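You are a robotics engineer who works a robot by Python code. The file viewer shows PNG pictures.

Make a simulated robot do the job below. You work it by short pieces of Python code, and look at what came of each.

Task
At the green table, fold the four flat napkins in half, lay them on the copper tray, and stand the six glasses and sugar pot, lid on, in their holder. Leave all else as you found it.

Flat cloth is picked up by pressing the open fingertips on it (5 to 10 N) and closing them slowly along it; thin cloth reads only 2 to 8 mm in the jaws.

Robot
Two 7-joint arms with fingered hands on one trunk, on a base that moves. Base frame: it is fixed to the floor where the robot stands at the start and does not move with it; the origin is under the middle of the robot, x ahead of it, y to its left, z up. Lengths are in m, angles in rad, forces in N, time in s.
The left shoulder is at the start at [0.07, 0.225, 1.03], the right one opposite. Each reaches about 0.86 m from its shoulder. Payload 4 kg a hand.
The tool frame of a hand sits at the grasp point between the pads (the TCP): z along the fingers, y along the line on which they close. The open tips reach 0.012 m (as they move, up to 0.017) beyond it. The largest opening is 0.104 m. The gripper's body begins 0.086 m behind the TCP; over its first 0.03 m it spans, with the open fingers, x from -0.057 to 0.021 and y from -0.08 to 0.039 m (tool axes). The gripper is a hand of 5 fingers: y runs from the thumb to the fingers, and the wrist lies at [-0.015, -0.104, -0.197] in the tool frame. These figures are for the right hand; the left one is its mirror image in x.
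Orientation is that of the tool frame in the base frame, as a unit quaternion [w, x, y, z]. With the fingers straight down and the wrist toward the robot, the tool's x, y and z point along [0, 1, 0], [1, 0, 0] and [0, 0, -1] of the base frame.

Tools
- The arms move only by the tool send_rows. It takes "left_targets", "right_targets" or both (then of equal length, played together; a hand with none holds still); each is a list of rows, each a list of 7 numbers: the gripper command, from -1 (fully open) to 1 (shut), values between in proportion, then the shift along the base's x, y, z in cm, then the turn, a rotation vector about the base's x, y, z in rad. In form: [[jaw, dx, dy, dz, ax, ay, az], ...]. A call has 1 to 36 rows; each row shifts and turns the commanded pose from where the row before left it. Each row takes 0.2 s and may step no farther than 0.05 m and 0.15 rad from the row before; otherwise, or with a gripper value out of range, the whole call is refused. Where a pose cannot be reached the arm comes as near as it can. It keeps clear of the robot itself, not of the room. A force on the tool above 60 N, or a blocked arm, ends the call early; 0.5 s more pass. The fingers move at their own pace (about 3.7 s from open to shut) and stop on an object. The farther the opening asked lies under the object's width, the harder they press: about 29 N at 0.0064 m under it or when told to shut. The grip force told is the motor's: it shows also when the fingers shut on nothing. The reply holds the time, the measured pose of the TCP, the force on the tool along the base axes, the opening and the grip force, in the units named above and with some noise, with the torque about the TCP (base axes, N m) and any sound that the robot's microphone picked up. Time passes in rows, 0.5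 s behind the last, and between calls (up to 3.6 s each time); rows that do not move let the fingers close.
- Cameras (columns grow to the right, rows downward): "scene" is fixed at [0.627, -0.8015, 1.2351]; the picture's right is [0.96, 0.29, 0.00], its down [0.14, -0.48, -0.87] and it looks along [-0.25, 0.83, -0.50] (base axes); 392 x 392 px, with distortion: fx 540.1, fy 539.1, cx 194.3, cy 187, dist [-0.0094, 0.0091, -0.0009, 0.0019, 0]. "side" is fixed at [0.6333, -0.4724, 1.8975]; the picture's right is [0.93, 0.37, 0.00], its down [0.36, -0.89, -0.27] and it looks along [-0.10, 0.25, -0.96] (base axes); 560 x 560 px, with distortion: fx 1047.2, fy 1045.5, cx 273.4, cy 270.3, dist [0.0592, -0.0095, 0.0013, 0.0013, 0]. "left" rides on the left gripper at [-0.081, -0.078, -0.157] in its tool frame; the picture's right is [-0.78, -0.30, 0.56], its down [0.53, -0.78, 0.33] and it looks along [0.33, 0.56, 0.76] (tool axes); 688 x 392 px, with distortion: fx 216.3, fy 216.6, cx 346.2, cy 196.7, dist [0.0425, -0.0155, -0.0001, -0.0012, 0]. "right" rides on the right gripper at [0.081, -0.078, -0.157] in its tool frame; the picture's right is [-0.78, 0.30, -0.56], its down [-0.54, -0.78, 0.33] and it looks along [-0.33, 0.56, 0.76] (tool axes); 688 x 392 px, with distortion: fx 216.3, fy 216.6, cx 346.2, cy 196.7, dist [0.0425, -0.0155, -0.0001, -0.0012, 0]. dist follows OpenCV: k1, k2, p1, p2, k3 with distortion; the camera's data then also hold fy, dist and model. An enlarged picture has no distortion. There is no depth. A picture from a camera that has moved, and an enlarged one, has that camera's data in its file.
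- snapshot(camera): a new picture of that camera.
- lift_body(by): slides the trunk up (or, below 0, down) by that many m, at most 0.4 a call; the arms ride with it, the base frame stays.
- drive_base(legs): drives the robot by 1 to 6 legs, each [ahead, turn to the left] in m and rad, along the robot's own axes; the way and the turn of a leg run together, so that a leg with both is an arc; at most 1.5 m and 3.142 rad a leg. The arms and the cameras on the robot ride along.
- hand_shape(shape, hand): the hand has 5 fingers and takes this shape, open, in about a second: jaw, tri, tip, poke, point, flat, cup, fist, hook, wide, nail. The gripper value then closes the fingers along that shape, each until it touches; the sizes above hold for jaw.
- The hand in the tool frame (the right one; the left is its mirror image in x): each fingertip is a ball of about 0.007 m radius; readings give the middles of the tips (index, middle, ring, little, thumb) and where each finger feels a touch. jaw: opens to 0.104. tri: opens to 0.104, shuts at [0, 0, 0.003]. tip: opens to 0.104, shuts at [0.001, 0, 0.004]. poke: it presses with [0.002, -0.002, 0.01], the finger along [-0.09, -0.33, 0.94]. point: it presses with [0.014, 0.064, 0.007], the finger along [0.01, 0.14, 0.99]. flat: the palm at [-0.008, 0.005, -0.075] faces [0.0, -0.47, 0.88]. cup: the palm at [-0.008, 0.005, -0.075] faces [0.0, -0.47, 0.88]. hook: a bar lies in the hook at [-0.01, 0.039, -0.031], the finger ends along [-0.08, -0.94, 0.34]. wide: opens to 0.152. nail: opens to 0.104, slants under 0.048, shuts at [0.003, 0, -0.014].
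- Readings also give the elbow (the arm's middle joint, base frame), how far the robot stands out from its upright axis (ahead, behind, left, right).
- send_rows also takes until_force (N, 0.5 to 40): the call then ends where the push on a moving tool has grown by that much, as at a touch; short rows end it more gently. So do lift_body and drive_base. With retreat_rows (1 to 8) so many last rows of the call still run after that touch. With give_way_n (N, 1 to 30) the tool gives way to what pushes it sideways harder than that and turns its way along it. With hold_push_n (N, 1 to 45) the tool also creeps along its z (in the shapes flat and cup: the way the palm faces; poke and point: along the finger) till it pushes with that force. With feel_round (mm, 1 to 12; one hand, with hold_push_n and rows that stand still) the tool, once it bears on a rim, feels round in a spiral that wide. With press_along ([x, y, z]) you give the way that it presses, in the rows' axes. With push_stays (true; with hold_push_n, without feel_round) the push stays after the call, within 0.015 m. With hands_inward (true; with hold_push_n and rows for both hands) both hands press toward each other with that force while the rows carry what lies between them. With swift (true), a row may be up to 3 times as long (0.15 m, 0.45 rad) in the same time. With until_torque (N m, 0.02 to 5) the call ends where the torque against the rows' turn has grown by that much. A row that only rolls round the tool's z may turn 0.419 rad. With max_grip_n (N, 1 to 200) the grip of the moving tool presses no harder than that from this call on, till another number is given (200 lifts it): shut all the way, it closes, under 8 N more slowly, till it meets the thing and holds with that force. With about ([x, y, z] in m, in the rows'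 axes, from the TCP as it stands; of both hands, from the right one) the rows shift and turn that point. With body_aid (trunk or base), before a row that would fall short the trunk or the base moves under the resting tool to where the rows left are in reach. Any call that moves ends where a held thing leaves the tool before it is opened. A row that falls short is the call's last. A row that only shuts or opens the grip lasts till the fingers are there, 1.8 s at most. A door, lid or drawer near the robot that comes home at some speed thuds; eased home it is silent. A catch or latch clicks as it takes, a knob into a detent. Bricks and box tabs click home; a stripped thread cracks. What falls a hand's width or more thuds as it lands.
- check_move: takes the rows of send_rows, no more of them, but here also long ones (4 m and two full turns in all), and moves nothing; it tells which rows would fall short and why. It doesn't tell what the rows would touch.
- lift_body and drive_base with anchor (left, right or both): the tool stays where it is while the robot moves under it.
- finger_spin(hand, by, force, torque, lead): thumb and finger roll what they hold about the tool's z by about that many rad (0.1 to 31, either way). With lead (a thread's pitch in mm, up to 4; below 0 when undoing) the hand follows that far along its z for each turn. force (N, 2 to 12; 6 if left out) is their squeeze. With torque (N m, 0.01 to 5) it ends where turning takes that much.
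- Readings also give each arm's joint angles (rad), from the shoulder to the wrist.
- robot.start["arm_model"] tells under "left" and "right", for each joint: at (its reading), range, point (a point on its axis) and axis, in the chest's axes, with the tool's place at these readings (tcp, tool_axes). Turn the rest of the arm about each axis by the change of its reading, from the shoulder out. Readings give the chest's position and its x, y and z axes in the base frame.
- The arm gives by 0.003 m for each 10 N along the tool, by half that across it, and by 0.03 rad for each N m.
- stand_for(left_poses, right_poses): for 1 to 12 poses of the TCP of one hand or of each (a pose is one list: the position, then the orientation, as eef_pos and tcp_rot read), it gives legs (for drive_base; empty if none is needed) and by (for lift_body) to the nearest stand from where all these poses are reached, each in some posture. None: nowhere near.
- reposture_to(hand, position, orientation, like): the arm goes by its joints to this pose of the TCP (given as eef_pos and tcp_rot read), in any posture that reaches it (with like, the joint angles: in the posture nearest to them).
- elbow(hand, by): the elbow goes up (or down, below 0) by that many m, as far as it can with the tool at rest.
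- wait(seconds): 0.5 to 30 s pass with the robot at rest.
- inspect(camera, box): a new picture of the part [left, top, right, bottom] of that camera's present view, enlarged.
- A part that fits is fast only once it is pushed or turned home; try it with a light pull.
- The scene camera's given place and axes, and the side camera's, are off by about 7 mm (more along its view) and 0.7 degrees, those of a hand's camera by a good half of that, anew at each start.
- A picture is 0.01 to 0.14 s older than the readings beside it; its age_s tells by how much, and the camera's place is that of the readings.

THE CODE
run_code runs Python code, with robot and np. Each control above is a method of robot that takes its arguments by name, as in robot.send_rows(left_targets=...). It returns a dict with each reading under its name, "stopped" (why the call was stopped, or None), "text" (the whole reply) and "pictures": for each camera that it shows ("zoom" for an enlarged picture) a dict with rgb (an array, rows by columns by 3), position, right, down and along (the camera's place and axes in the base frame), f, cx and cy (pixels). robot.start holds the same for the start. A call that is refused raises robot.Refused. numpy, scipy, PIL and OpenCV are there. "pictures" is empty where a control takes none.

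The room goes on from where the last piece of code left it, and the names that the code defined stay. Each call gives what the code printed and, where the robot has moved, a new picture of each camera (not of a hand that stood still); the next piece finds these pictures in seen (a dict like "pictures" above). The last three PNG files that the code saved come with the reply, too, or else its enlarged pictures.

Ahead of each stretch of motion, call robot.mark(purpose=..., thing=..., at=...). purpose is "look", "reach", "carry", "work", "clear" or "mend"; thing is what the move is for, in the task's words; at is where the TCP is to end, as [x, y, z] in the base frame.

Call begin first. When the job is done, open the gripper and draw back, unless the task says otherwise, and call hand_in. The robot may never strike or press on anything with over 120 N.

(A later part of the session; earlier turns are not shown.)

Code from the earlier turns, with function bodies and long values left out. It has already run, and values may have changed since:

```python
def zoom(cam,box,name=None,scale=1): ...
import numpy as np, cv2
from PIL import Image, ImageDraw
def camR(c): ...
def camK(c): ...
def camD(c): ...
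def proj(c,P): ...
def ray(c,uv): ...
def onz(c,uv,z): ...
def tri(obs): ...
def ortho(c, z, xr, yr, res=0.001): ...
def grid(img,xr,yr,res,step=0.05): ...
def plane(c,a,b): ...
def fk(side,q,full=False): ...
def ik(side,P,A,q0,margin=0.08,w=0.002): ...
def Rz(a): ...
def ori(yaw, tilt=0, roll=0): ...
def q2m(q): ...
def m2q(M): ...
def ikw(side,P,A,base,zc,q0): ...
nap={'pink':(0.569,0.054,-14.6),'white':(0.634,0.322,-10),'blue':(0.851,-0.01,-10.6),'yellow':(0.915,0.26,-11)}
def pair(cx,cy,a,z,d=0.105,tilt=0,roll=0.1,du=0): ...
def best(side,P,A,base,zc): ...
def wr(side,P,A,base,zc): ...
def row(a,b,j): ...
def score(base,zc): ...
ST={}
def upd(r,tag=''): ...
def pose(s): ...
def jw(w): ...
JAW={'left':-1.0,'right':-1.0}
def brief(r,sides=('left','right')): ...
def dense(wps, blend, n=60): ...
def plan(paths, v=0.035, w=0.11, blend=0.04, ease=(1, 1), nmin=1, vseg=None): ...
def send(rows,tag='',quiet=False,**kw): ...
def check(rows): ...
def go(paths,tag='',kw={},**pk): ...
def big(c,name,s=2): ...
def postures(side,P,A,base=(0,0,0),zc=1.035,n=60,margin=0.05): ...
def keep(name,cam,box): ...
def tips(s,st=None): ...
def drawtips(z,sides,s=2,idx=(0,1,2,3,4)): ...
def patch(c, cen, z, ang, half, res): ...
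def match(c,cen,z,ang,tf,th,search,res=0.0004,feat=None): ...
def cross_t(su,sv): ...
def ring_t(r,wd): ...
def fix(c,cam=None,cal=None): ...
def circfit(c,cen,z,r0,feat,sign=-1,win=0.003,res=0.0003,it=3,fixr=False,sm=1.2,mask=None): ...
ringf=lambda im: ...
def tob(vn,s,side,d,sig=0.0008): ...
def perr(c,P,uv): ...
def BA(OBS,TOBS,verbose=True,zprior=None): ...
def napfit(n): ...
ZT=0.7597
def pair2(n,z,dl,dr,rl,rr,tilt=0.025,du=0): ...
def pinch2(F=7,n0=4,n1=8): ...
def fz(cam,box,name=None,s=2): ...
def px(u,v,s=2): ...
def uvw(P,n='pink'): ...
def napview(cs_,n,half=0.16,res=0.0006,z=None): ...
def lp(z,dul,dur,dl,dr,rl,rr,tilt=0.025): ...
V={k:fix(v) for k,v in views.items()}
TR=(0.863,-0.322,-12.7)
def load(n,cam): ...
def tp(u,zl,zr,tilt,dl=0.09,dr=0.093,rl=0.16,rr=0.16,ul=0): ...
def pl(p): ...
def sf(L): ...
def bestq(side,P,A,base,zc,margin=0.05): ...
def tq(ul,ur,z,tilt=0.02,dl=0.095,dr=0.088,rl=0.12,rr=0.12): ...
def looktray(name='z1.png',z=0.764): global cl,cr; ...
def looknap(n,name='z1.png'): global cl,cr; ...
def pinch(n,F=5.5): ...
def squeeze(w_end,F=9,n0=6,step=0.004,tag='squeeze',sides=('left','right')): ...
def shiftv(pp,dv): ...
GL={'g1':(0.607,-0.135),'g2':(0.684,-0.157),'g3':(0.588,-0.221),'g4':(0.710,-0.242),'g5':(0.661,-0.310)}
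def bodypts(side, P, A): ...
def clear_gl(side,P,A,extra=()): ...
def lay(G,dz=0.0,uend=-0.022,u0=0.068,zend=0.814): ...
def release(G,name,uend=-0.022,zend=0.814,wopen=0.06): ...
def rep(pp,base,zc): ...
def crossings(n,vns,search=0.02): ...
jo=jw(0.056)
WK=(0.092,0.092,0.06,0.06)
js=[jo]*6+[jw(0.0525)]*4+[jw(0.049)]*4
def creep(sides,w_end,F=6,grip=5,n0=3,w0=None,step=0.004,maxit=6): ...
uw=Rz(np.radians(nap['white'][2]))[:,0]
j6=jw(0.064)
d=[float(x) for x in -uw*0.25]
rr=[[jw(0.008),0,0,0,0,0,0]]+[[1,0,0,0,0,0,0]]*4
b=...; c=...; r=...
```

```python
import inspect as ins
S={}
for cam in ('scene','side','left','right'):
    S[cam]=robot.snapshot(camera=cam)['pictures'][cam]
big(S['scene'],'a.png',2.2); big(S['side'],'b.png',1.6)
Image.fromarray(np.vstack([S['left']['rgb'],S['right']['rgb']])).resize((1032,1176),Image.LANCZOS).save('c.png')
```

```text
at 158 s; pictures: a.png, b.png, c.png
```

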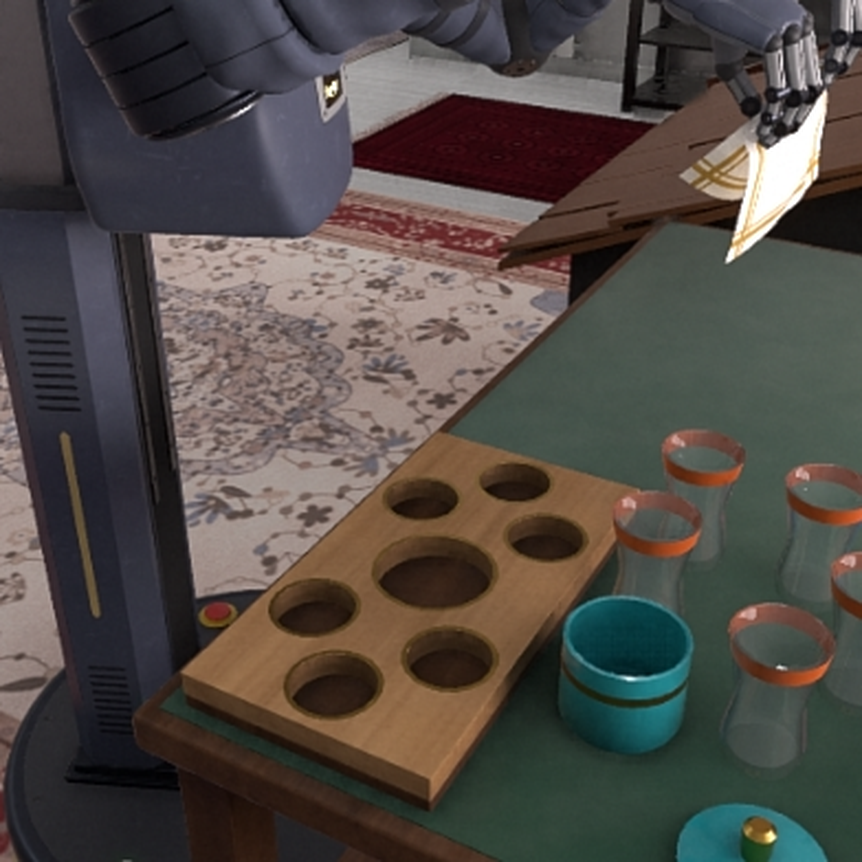

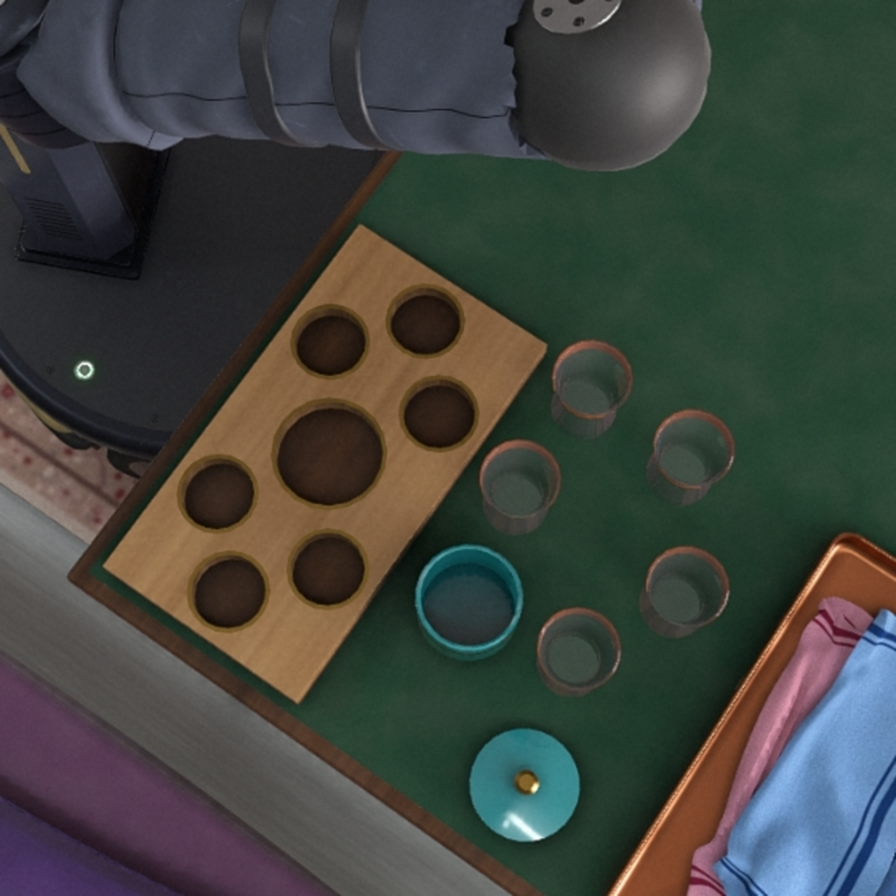

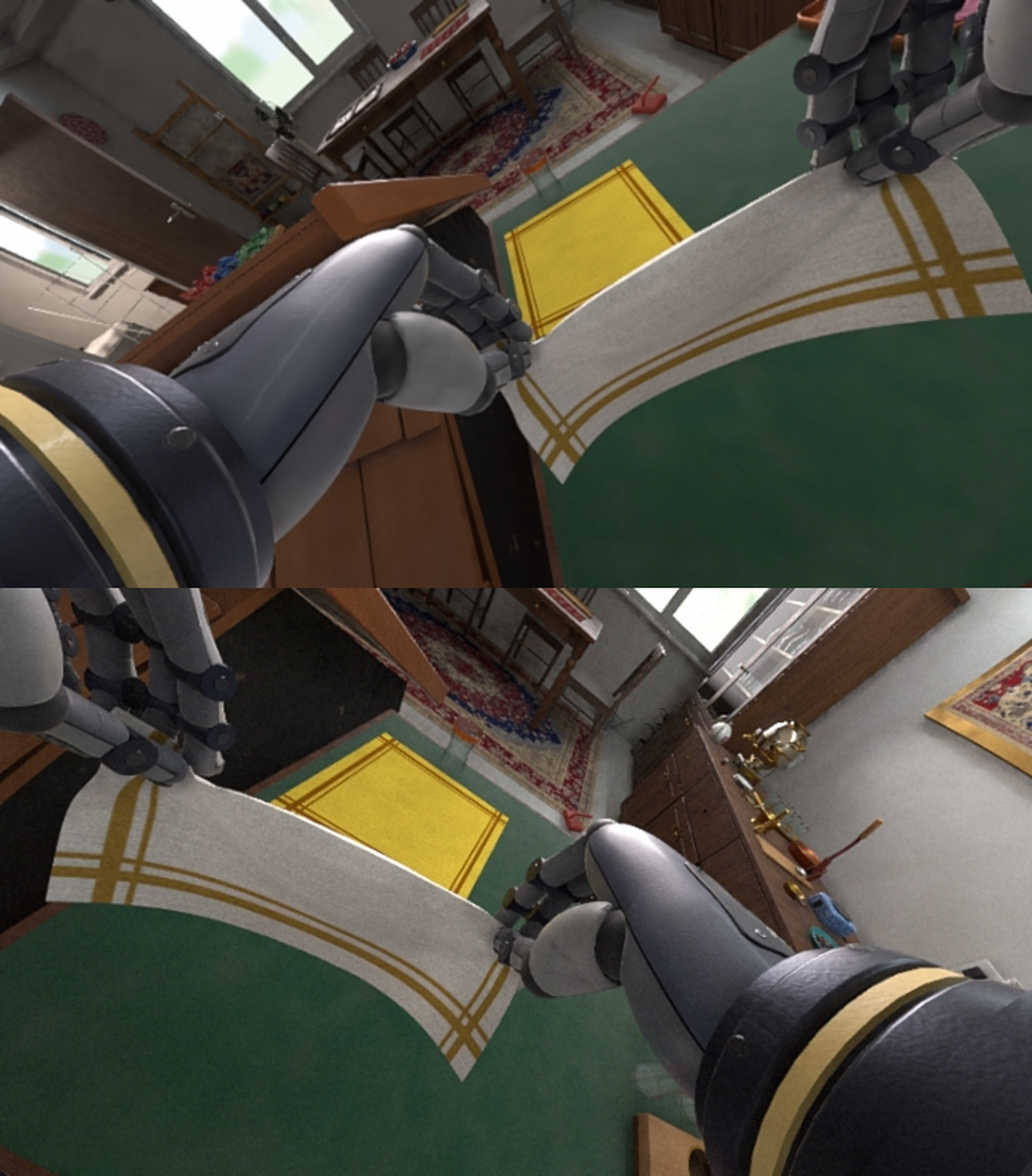

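```python
G=dict(dl=0.092,dr=0.090,rl=0.12,rr=0.12)
qs={s:np.array(ST[s+'_joint angles']) for s in('left','right')}
L=[tp(0.06,0.90,0.90,1.05,**G),tp(0.06,0.865,0.865,0.92,**G),tp(0.03,0.852,0.852,0.82,**G),tp(0.0,0.838,0.838,0.7,**G),tp(-0.03,0.82,0.82,0.58,**G)]
print([min(clear_gl(s,*w_[s]) for s in w_) for w_ in L])
for h in(-0.36,-0.42,-0.48):
  for zc in(1.08,1.04):
    print(h,zc,[rep(p,(0.1527,0.0718,h),zc) for p in L])
old=[tp(0.068,0.863,0.862,0.85,**dict(dl=0.086,dr=0.074,rl=0.17,rr=0.17))]
print([rep(p,(0.1324,-0.0011,-0.335),1.08) for p in old])
```

```text
[(np.float64(0.031), 'g2'), (np.float64(0.026), 'g2'), (np.float64(0.028), 'g2'), (np.float64(0.037), 'g2'), (np.float64(0.028), 'g2')]
-0.36 1.08 ['0.628/0 0.618/0', '0.632/0 0.622/0', '0.609/0 0.596/0', '0.588/0 0.573/0', '0.572/0 0.553/0']
-0.36 1.04 ['0.619/0 0.608/0', '0.622/0 0.612/0', '0.599/0 0.586/0', '0.579/0 0.563/0', '0.563/0 0.544/0']
-0.42 1.08 ['0.615/0 0.631/0', '0.619/0 0.635/0', '0.595/0 0.609/0', '0.575/0 0.585/0', '0.558/0 0.566/0']
-0.42 1.04 ['0.605/0 0.621/0', '0.609/0 0.625/0', '0.586/0 0.599/0', '0.565/0 0.576/0', '0.549/0 0.557/0']
-0.48 1.08 ['0.601/0 0.644/2', '0.605/0 0.648/6', '0.582/0 0.622/0', '0.561/0 0.598/0', '0.545/0 0.579/0']
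-0.48 1.04 ['0.591/0 0.635/0', '0.595/0 0.638/0', '0.572/0 0.612/0', '0.552/0 0.589/0', '0.535/0 0.570/0']
['0.614/0 0.618/0']
at 158 s; pictures: none, as the robot has not moved
```

```python
H=tp(0.06,0.90,0.90,1.05,**G); M=tp(-0.07,0.955,0.955,0.65,**G)
robot.mark(purpose='carry',thing='white napkin',at=[float(x) for x in H['right'][0]])
r=upd(robot.drive_base(legs=[[0,-0.59]]),'drive'); brief(r); print(r['robot x, y, heading'])
assert not r['stopped']
print([min(clear_gl(s,*w_[s]) for s in w_) for w_ in (M,H)])
r=go({s:[M[s]+(1,),H[s]+(1,)] for s in M},'hover',v=0.028,w=0.09,blend=0.06)
print(r['left_elbow'],r['right_elbow'])
```

```text
t 159.9 stopped: None
  left [0.7287, 0.0373, 0.9601] [0.11, 0.918, 0.38, -0.019] F [0.0, 0.8, -0.3] w 0.0029 g 14.0
  right [0.6006, -0.0936, 0.9621] [0.064, 0.914, 0.391, 0.091] F [-0.1, 0.2, 0.7] w 0.0041 g 13.9
  > robot x, y, heading: [0.1535, 0.0697, -0.393]
  > stops so far: 1
[0.1535, 0.0697, -0.393]
[(np.float64(0.132), 'g4'), (np.float64(0.031), 'g2')]
t 165.8 stopped: None
  left [0.9424, -0.2456, 0.8993] [0.422, 0.695, 0.516, 0.272] F [2.0, 1.3, -0.2] w 0.0029 g 14.3
  right [0.902, -0.4235, 0.8998] [0.358, 0.656, 0.563, 0.354] F [-0.6, -0.9, 2.3] w 0.0041 g 14.2
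  > left joints allow a turn about the tool's z of: [1.92, -0.349]
  > right joints allow a turn about the tool's z of: [1.745, -0.349]
  > robot x, y, heading: [0.1535, 0.0697, -0.393]
  > stops so far: 1
  err left [ 0.6 -0.2 -0.7] [ 0.003  0.002 -0.001]
  err right [ 0.3 -0.5 -0.2] [ 0.002 -0.001  0.001]
[0.563, 0.095, 0.944] [0.397, -0.282, 0.921]
at 166 s; pictures: scene, right, left, side
```

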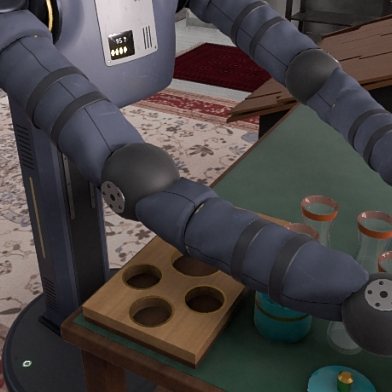

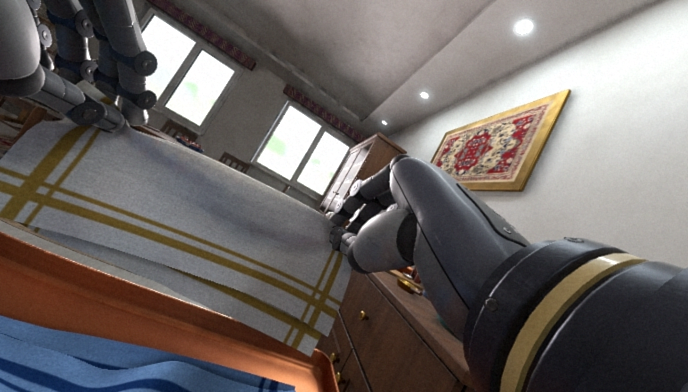

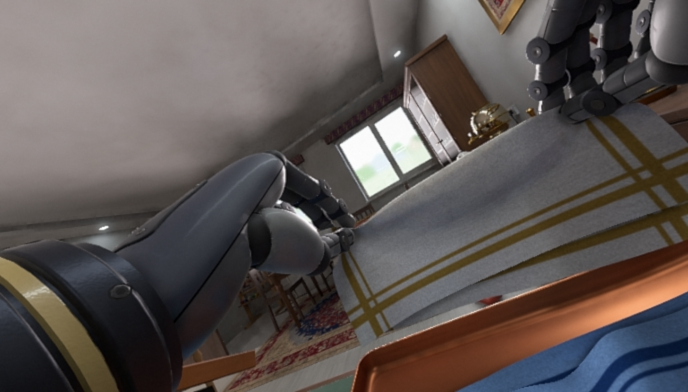

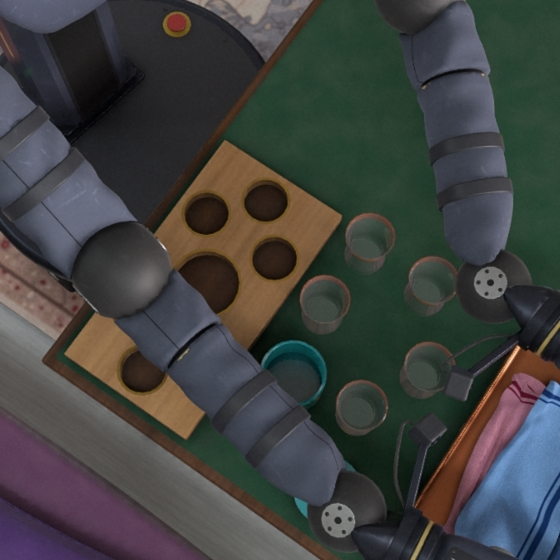

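```python
cl=fix(dict(seen['left'],cam='left')); cr=fix(dict(seen['right'],cam='right'))
big(cl,'a.png',2); big(cr,'b.png',2)
```

```text
at 166 s; pictures: a.png, b.png
```

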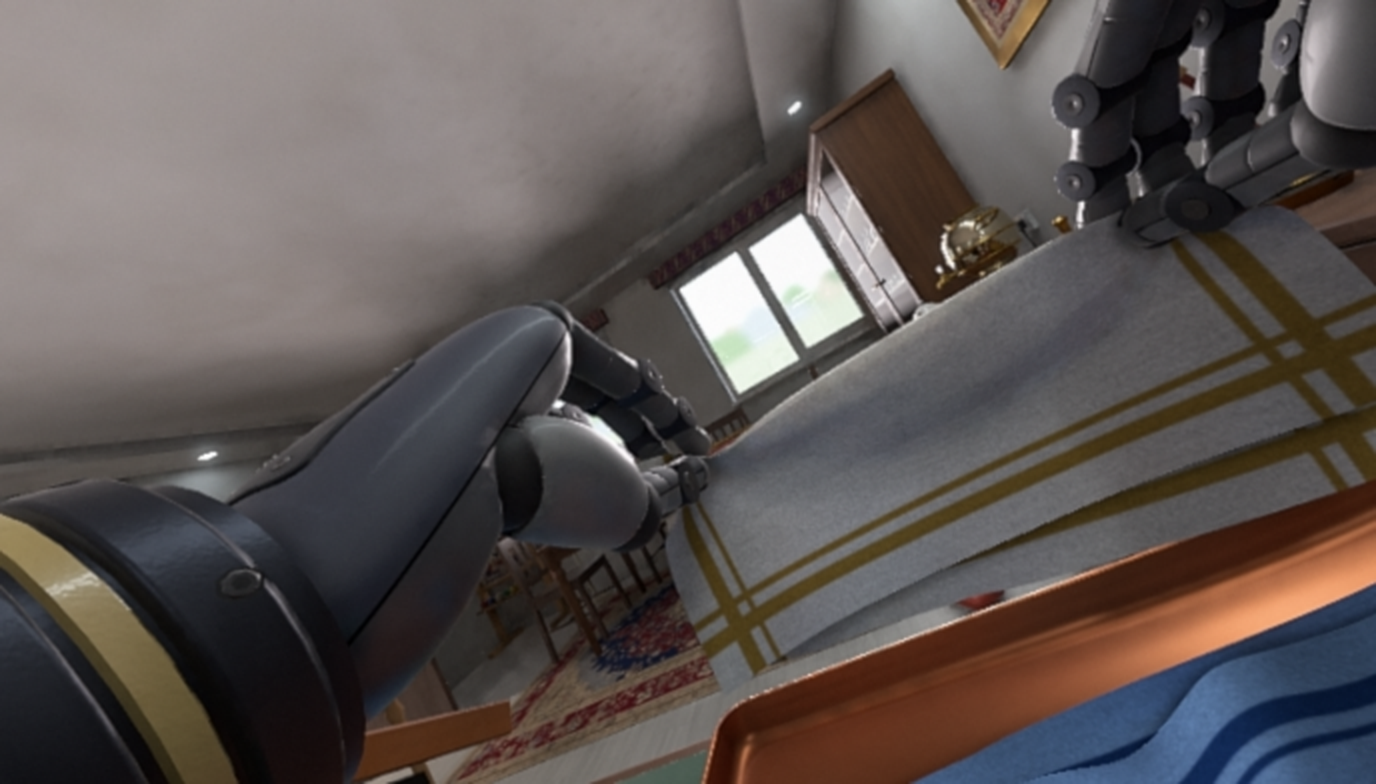

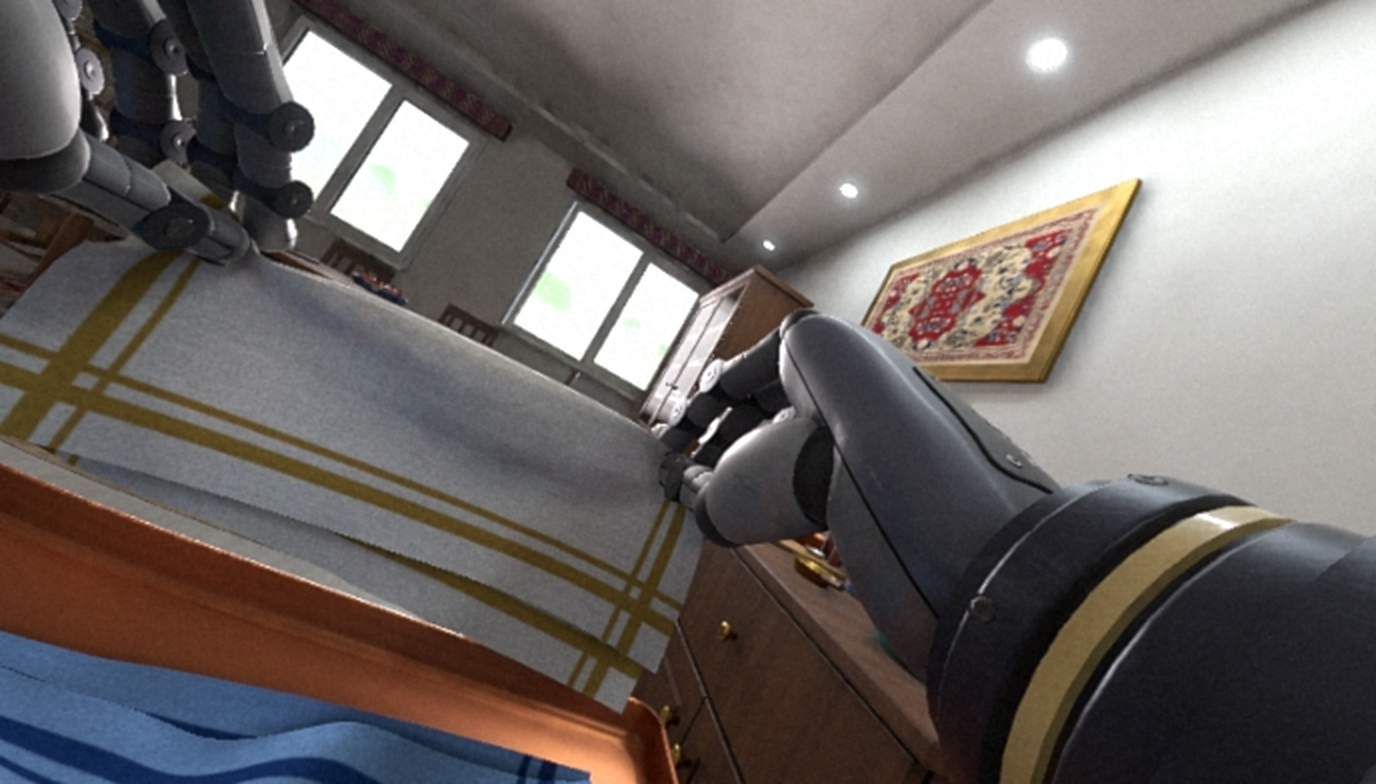

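```python
for nm,a,b in[('nearL',(737,628),(52,388)),('nearR',(1322,352),(646,597)),('farR',(1362,426),(610,657))]:
    P,e=tri([(cl,px(*a)),(cr,px(*b))]); print(nm,uvw(P,TR),np.round(e,4))
print(uvw(pose('left')[0],TR),uvw(pose('right')[0],TR))
```

```text
nearL [[0.0678 0.11   0.0682]] [0.0002 0.0002]
nearR [[ 0.0586 -0.1045  0.0831]] [0.0025 0.0025]
farR [[ 0.0573 -0.1025  0.0572]] [0.001 0.001]
[[0.0607 0.092  0.1396]] [[ 0.0604 -0.0904  0.1401]]
at 166 s; pictures: none, as the robot has not moved
```

```python
W=[tp(0.061,0.872,0.870,0.95,**G),tp(0.04,0.852,0.847,0.83,**G),tp(0.005,0.838,0.833,0.71,**G),tp(-0.028,0.821,0.817,0.58,**G)]
print([[clear_gl(s,*w_[s]) for s in w_] for w_ in W])
robot.mark(purpose='carry',thing='white napkin',at=[float(x) for x in W[-1]['right'][0]])
r=go({s:[w_[s]+(1,) for w_ in W] for s in('left','right')},'lay',v=0.012,w=0.05,blend=0.015)
print(r['left_elbow'],r['right_elbow'])
looktray('z1.png',0.77)
```

```text
[[(np.float64(0.026), 'g2'), (np.float64(0.053), 'g5')], [(np.float64(0.027), 'g2'), (np.float64(0.046), 'g5')], [(np.float64(0.037), 'g2'), (np.float64(0.049), 'g5')], [(np.float64(0.03), 'g2'), (np.float64(0.054), 'g5')]]
t 169.7 stopped: None
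  left [0.8555, -0.2263, 0.8222] [0.262, 0.756, 0.584, 0.135] F [1.0, 1.2, -0.7] w 0.0029 g 14.4
  right [0.815, -0.404, 0.818] [0.187, 0.737, 0.611, 0.223] F [1.1, 0.2, 1.6] w 0.0041 g 13.6
  > left joints allow a turn about the tool's z of: [1.047, -0.873]
  > right joints allow a turn about the tool's z of: [0.175, -1.047]
  > robot x, y, heading: [0.1535, 0.0697, -0.393]
  > stops so far: 1
  err left [-0.4 -0.2  1.2] [-0.004 -0.007  0.002]
  err right [-0.9 -0.4  1. ] [ 0.     0.001 -0.001]
[0.577, 0.149, 0.922] [0.325, -0.316, 0.855]
at 170 s; pictures: scene, right, left, side, z1.png
```

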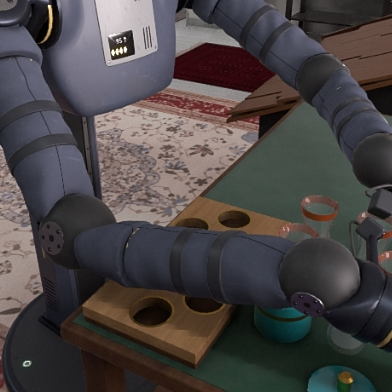

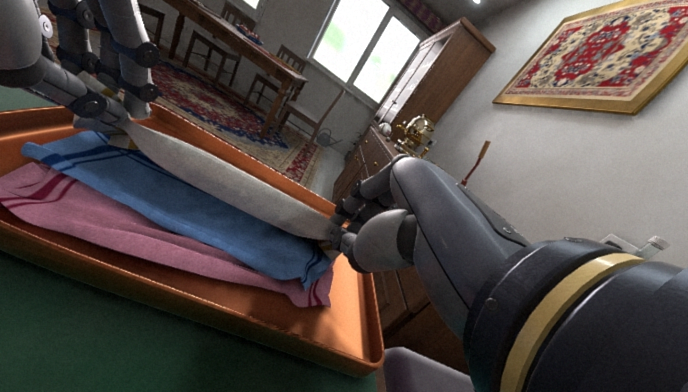

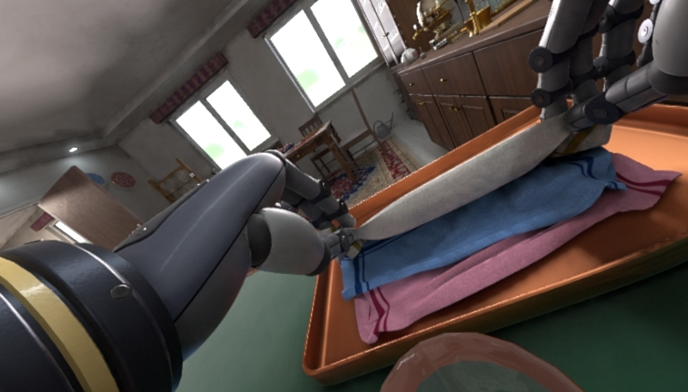

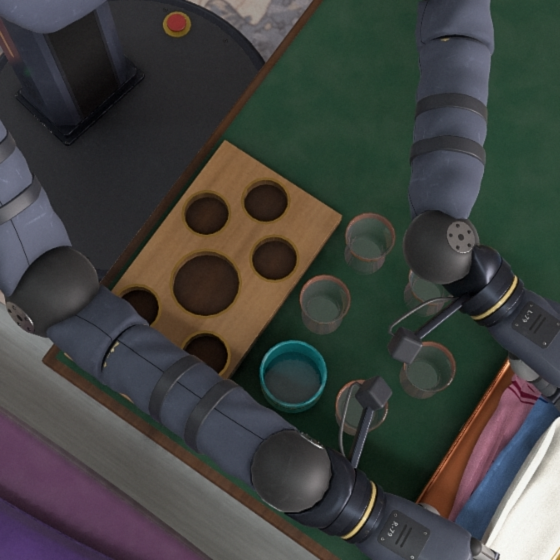

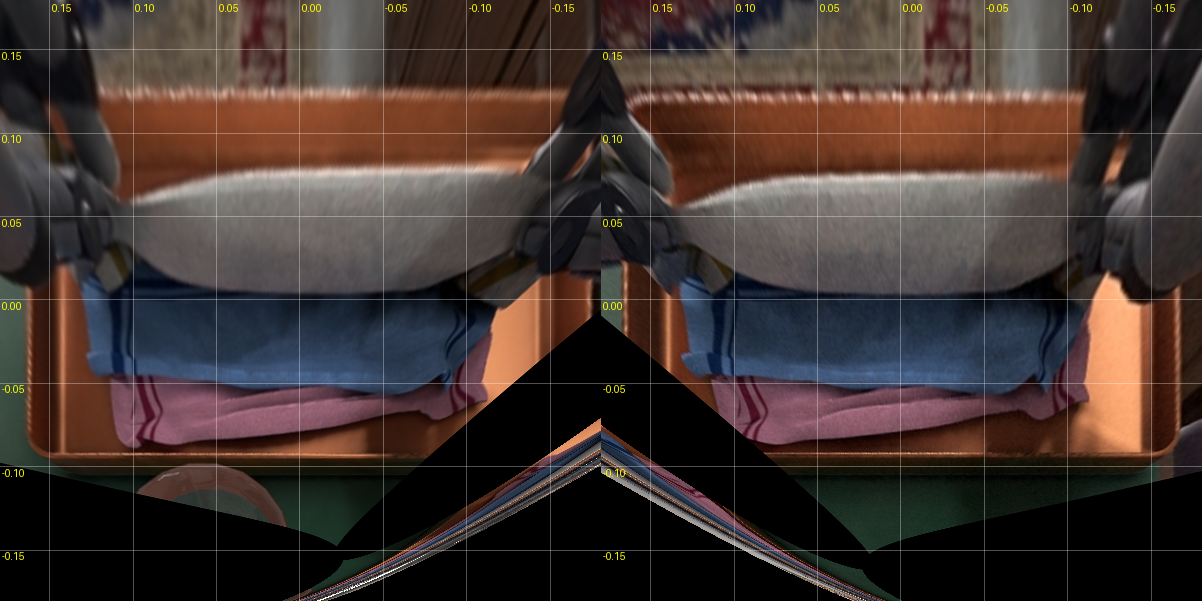

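```python
za=fz('left',(470,60,660,220),'a.png',1.5); zb=fz('right',(20,60,210,220),'b.png',1.5); zc_=fz('left',(290,180,420,310),'c.png',1.5)
print(za['rgb'].shape)
```

```text
(389, 688, 3)
at 170 s; pictures: a.png, b.png, c.png
```

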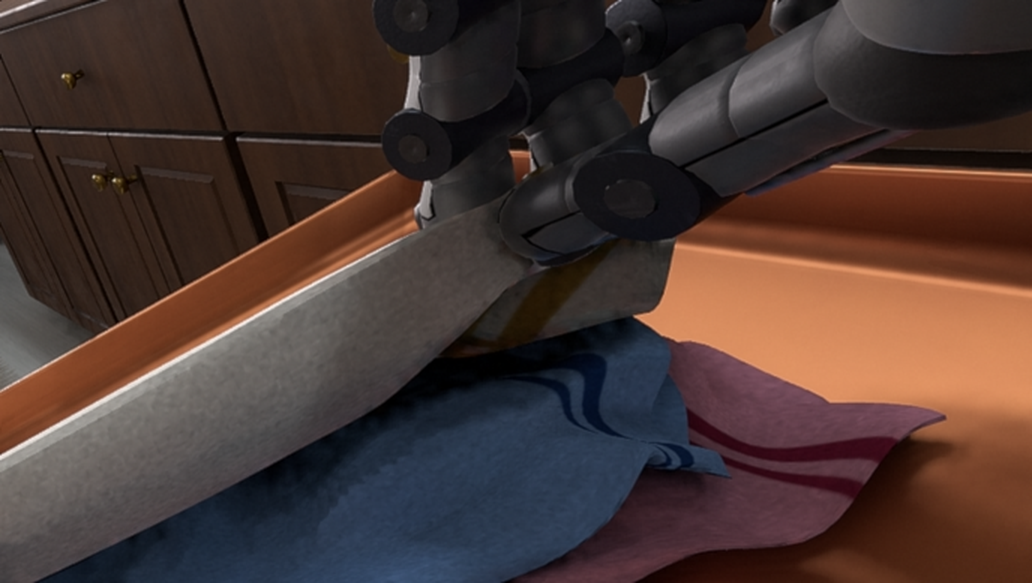

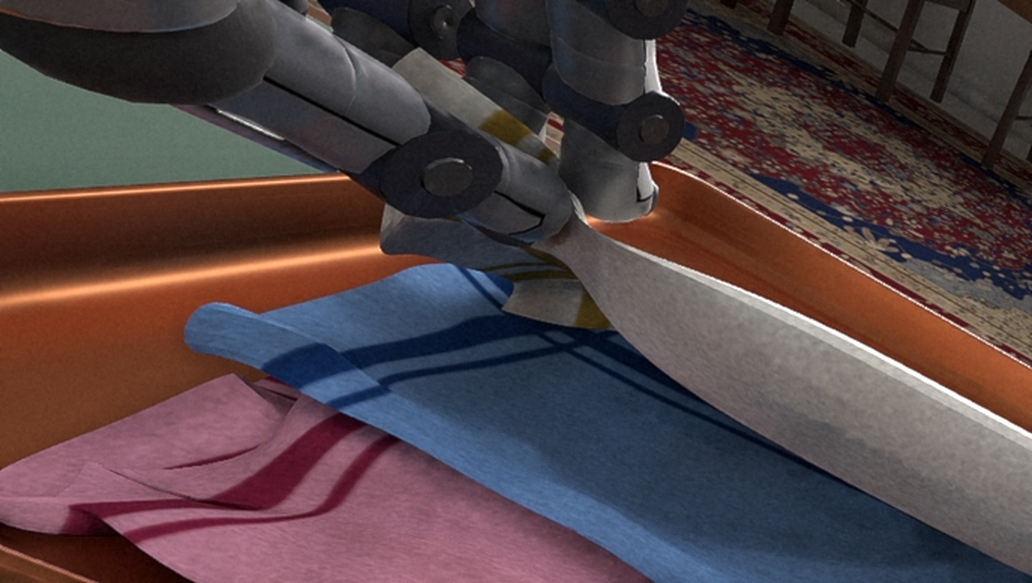

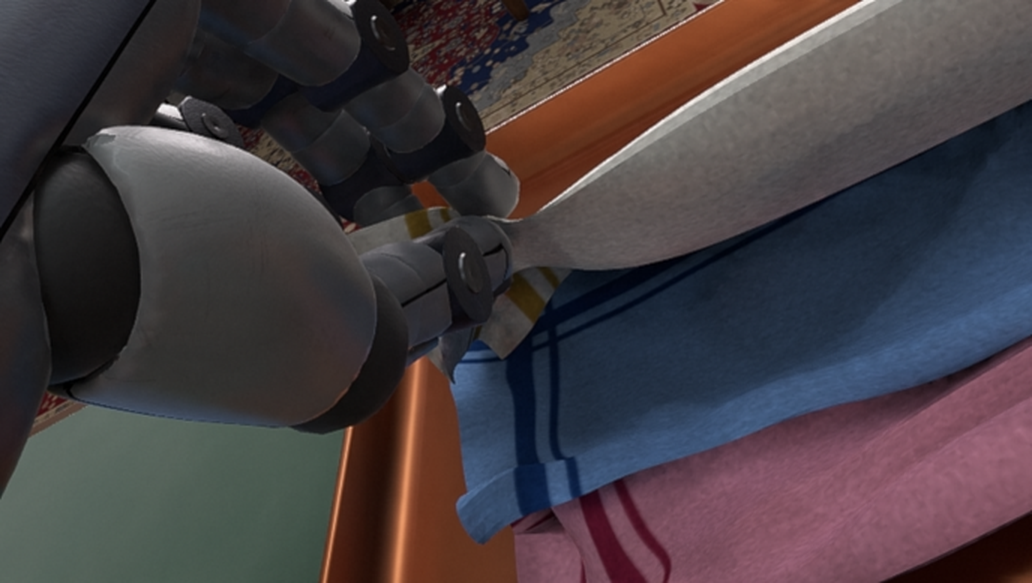

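```python
for nm,a,b in[('corner',(503,358),(503,310)),('bend',(453,382),(383,250)),('stripe',(533,322),(585,328))]:
    P,e=tri([(zc_,px(*a,s=1.5)),(zb,px(*b,s=1.5))]); print(nm,uvw(P,TR),np.round(e,4))
zd=fz('right',(270,180,400,310),'a.png',1.5); ze=fz('side',(430,400,560,560),'b.png',1.5)
```

```text
corner [[0.0085 0.1174 0.0067]] [0. 0.]
bend [[-0.0227  0.1155  0.0305]] [0.0001 0.0001]
stripe [[ 0.0273  0.1125 -0.0011]] [0.0002 0.0002]
at 170 s; pictures: a.png, b.png
```

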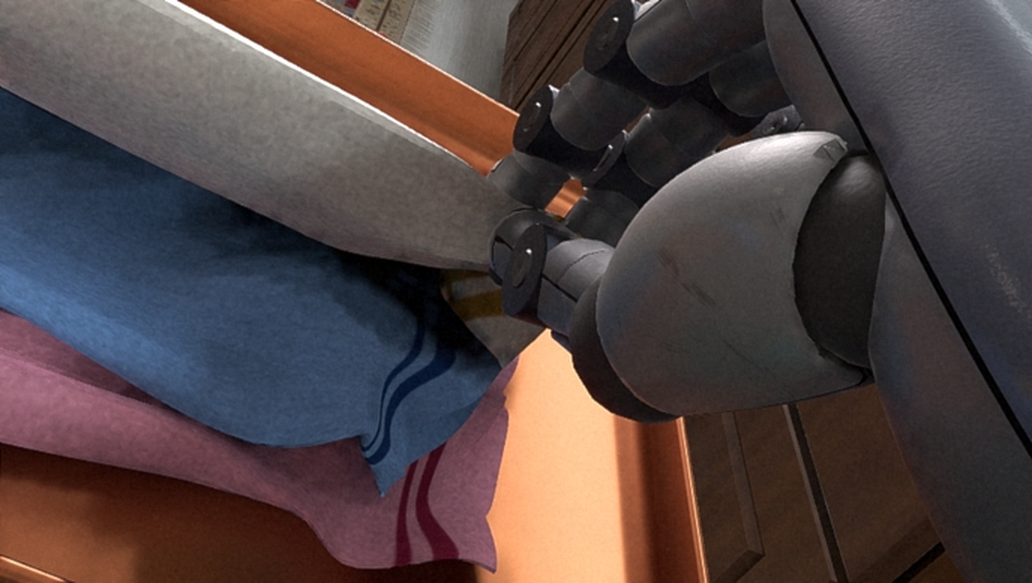

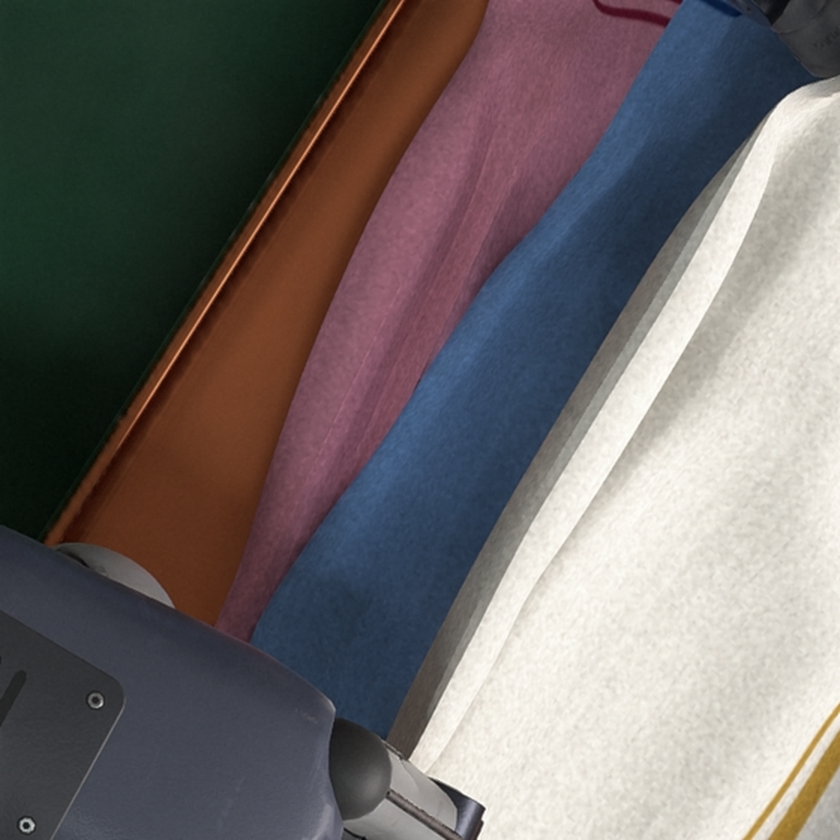

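```python
W=[tp(-0.045,0.831,0.820,0.53,**G)]
print([[clear_gl(s,*w_[s]) for s in w_] for w_ in W])
robot.mark(purpose='carry',thing='white napkin',at=[float(x) for x in W[-1]['right'][0]])
r=go({s:[w_[s]+(1,) for w_ in W] for s in('left','right')},'lay',v=0.008,w=0.04)
print(r['left_elbow'],r['right_elbow'])
za=fz('left',(470,60,660,220),'a.png',1.5); zb=fz('right',(20,60,210,220),'b.png',1.5); zc_=fz('left',(290,180,420,310),'c.png',1.5)
```

```text
[[(np.float64(0.038), 'g4'), (np.float64(0.059), 'g5')]]
t 171.1 stopped: None
  left [0.8394, -0.2227, 0.8307] [0.238, 0.762, 0.59, 0.118] F [-0.1, 0.6, -0.9] w 0.0029 g 14.1
  right [0.8001, -0.4002, 0.8189] [0.171, 0.742, 0.614, 0.208] F [0.9, 0.9, 0.9] w 0.0041 g 13.5
  > left joints allow a turn about the tool's z of: [1.047, -1.047]
  > right joints allow a turn about the tool's z of: [0.0, -1.222]
  > robot x, y, heading: [0.1535, 0.0697, -0.393]
  > stops so far: 1
  err left [ 0.1 -0.3 -0.3] [0.003 0.003 0.002]
  err right [ 0.8 -0.3 -1.1] [-0.005 -0.003 -0.001]
[0.58, 0.154, 0.924] [0.322, -0.305, 0.846]
at 172 s; pictures: scene, right, left, side, a.png, b.png, c.png
```

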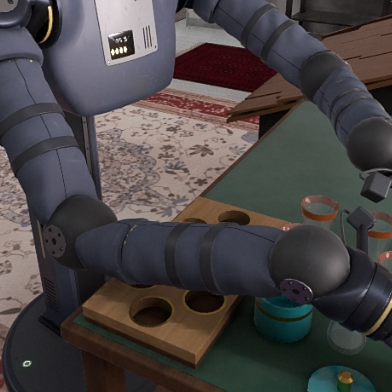

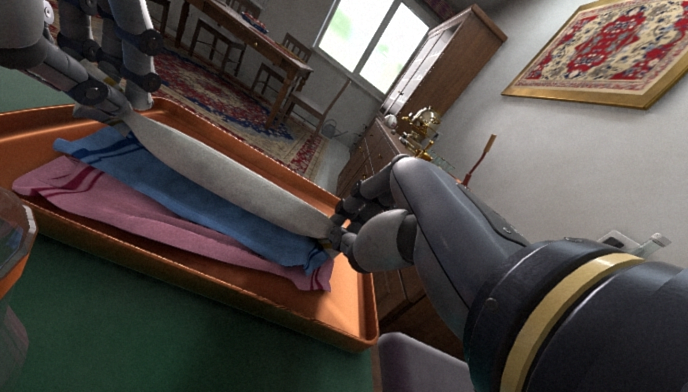

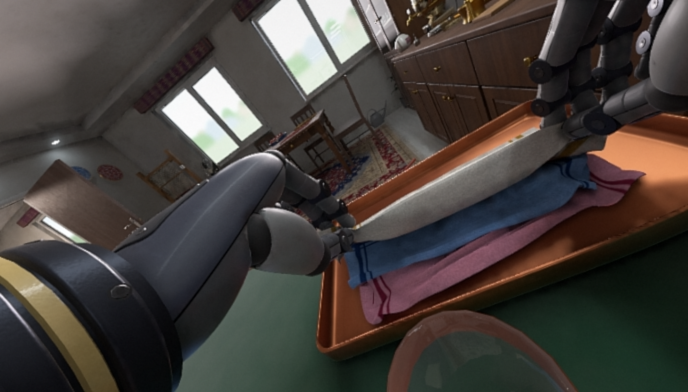

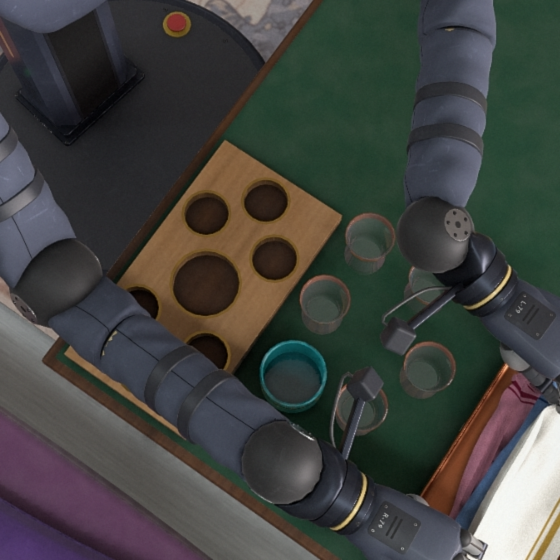

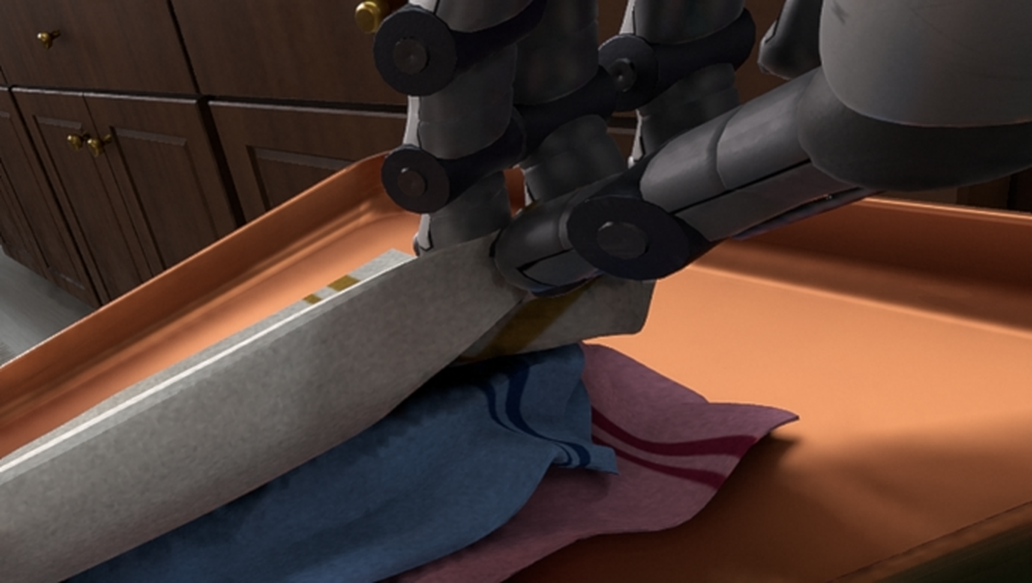

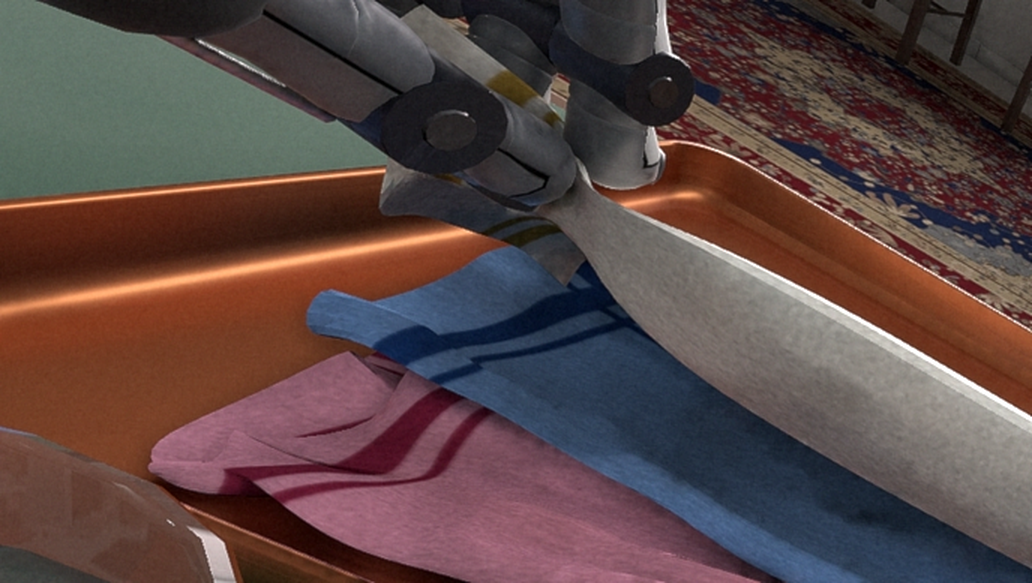

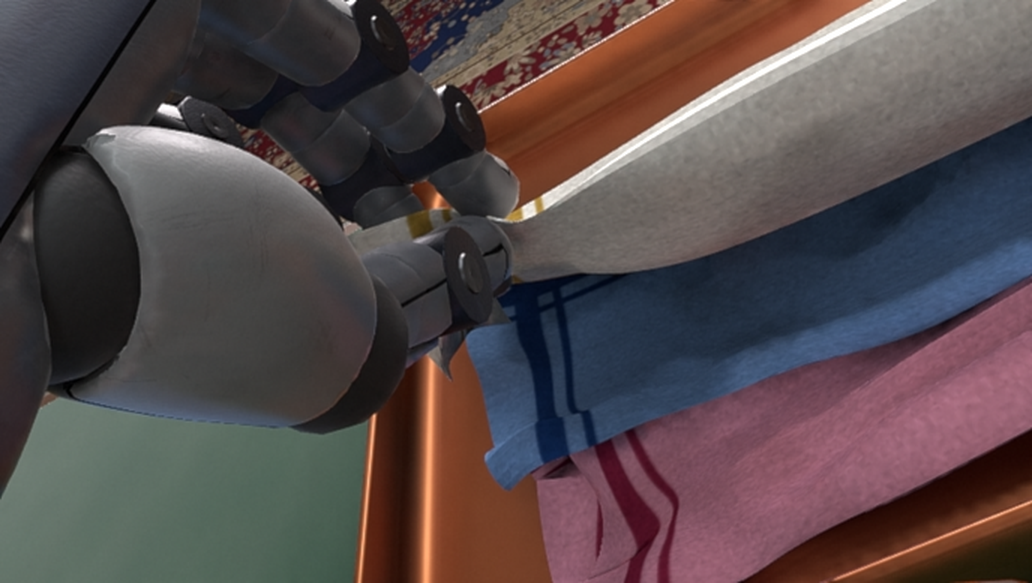

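```python
def release2(G,name,uend,zl,zr,t0,c,wopen=0.06):
    j3=jw(0.028)
    a=tp(uend-0.003,zl+0.001,zr+0.002,t0-0.01,**G); b=tp(uend-0.022,zl+0.02,zr+0.025,t0-0.12,**G)
    robot.mark(purpose='clear',thing=name+' napkin',at=[float(x) for x in c['right'][0]])
    print([min(clear_gl(s,*w_[s]) for s in w_) for w_ in (a,b,c)])
    rows=plan({s:[a[s]+(j3,),b[s]+(jw(0.04),),c[s]+(jw(wopen),)] for s in a},vseg=[0.001,0.012,0.025],w=0.08,blend=0.003,ease=(0,1))
    for s in rows:
        for x in rows[s][:4]: x[0]=j3
    assert check(rows)
    return send(rows,'release')
c=tp(-0.07,0.915,0.915,0.1,dl=0.10,dr=0.09,rl=0.06,rr=0.14)
r=release2(G,'white',-0.045,0.831,0.820,0.53,c,wopen=0.062)
print(r['left_elbow'],r['right_elbow'])
looktray('z1.png',0.772)
```

```text
[(np.float64(0.038), 'g4'), (np.float64(0.053), 'g4'), (np.float64(0.135), 'g4')]
t 174.9 stopped: None
  left [0.8159, -0.209, 0.9147] [0.057, 0.78, 0.624, 0.007] F [0.4, 0.5, -0.7] w 0.0629 g 0.1
  right [0.7749, -0.3956, 0.9152] [-0.008, 0.772, 0.63, 0.085] F [-1.3, 0.1, 1.1] w 0.0617 g 0.0
  > left joints allow a turn about the tool's z of: [1.571, -0.698]
  > right joints allow a turn about the tool's z of: [0.0, -0.873]
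  > robot x, y, heading: [0.1535, 0.0697, -0.393]
  > stops so far: 1
[0.597, 0.122, 1.001] [0.401, -0.296, 0.941]
at 175 s; pictures: scene, right, left, side, z1.png
```

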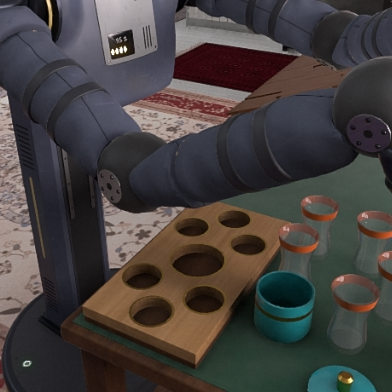

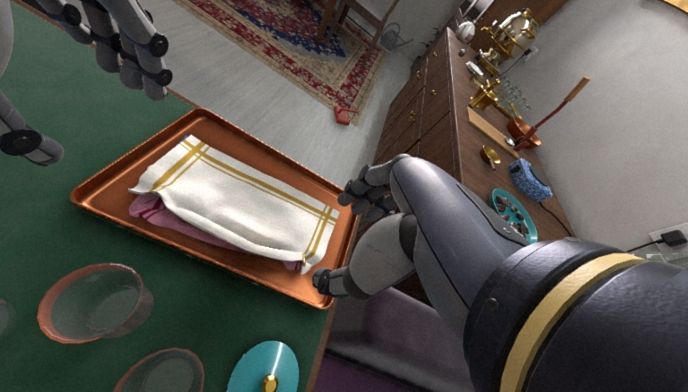

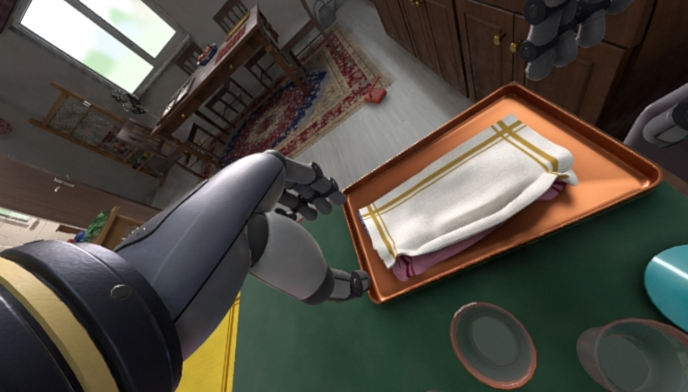

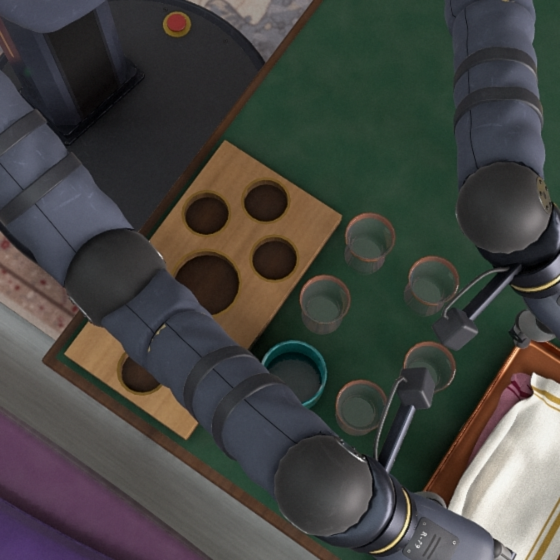

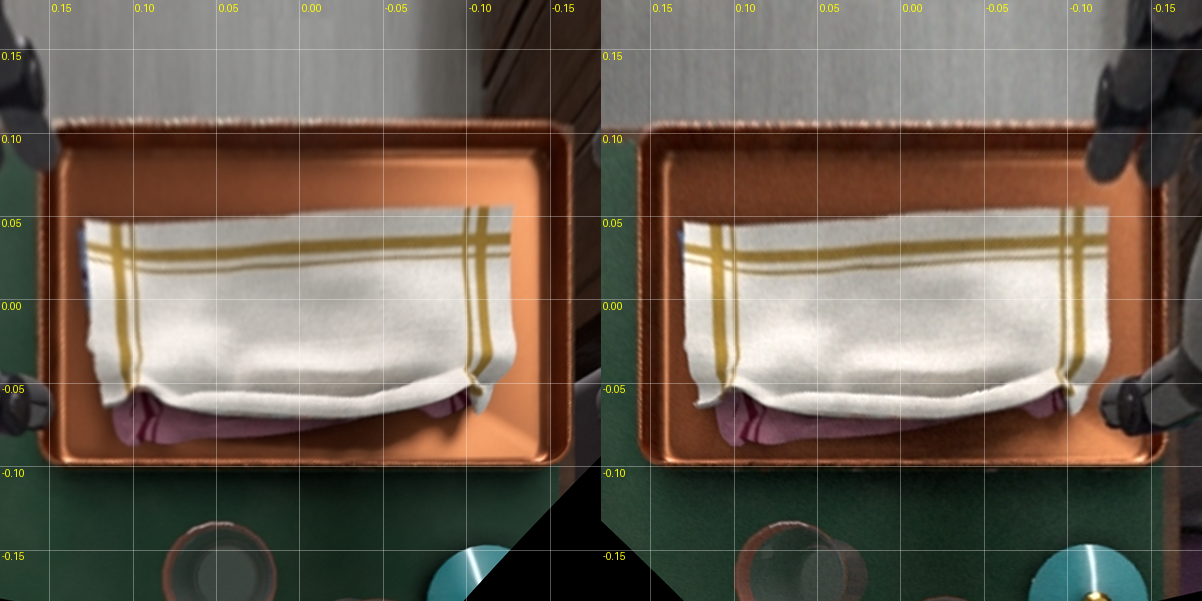

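```python
za=fz('left',(340,90,600,300),'a.png',1.6); zb=fz('right',(100,110,360,300),'b.png',1.6)
V['l_w']=cl; V['r_w']=cr
V['l_wz']=fz('left',(420,230,688,392)); V['r_wz']=fz('right',(20,250,320,392))
V['scene_w']=fz('scene',(220,180,392,392),'c.png',2)
```

```text
at 175 s; pictures: a.png, b.png, c.png
```

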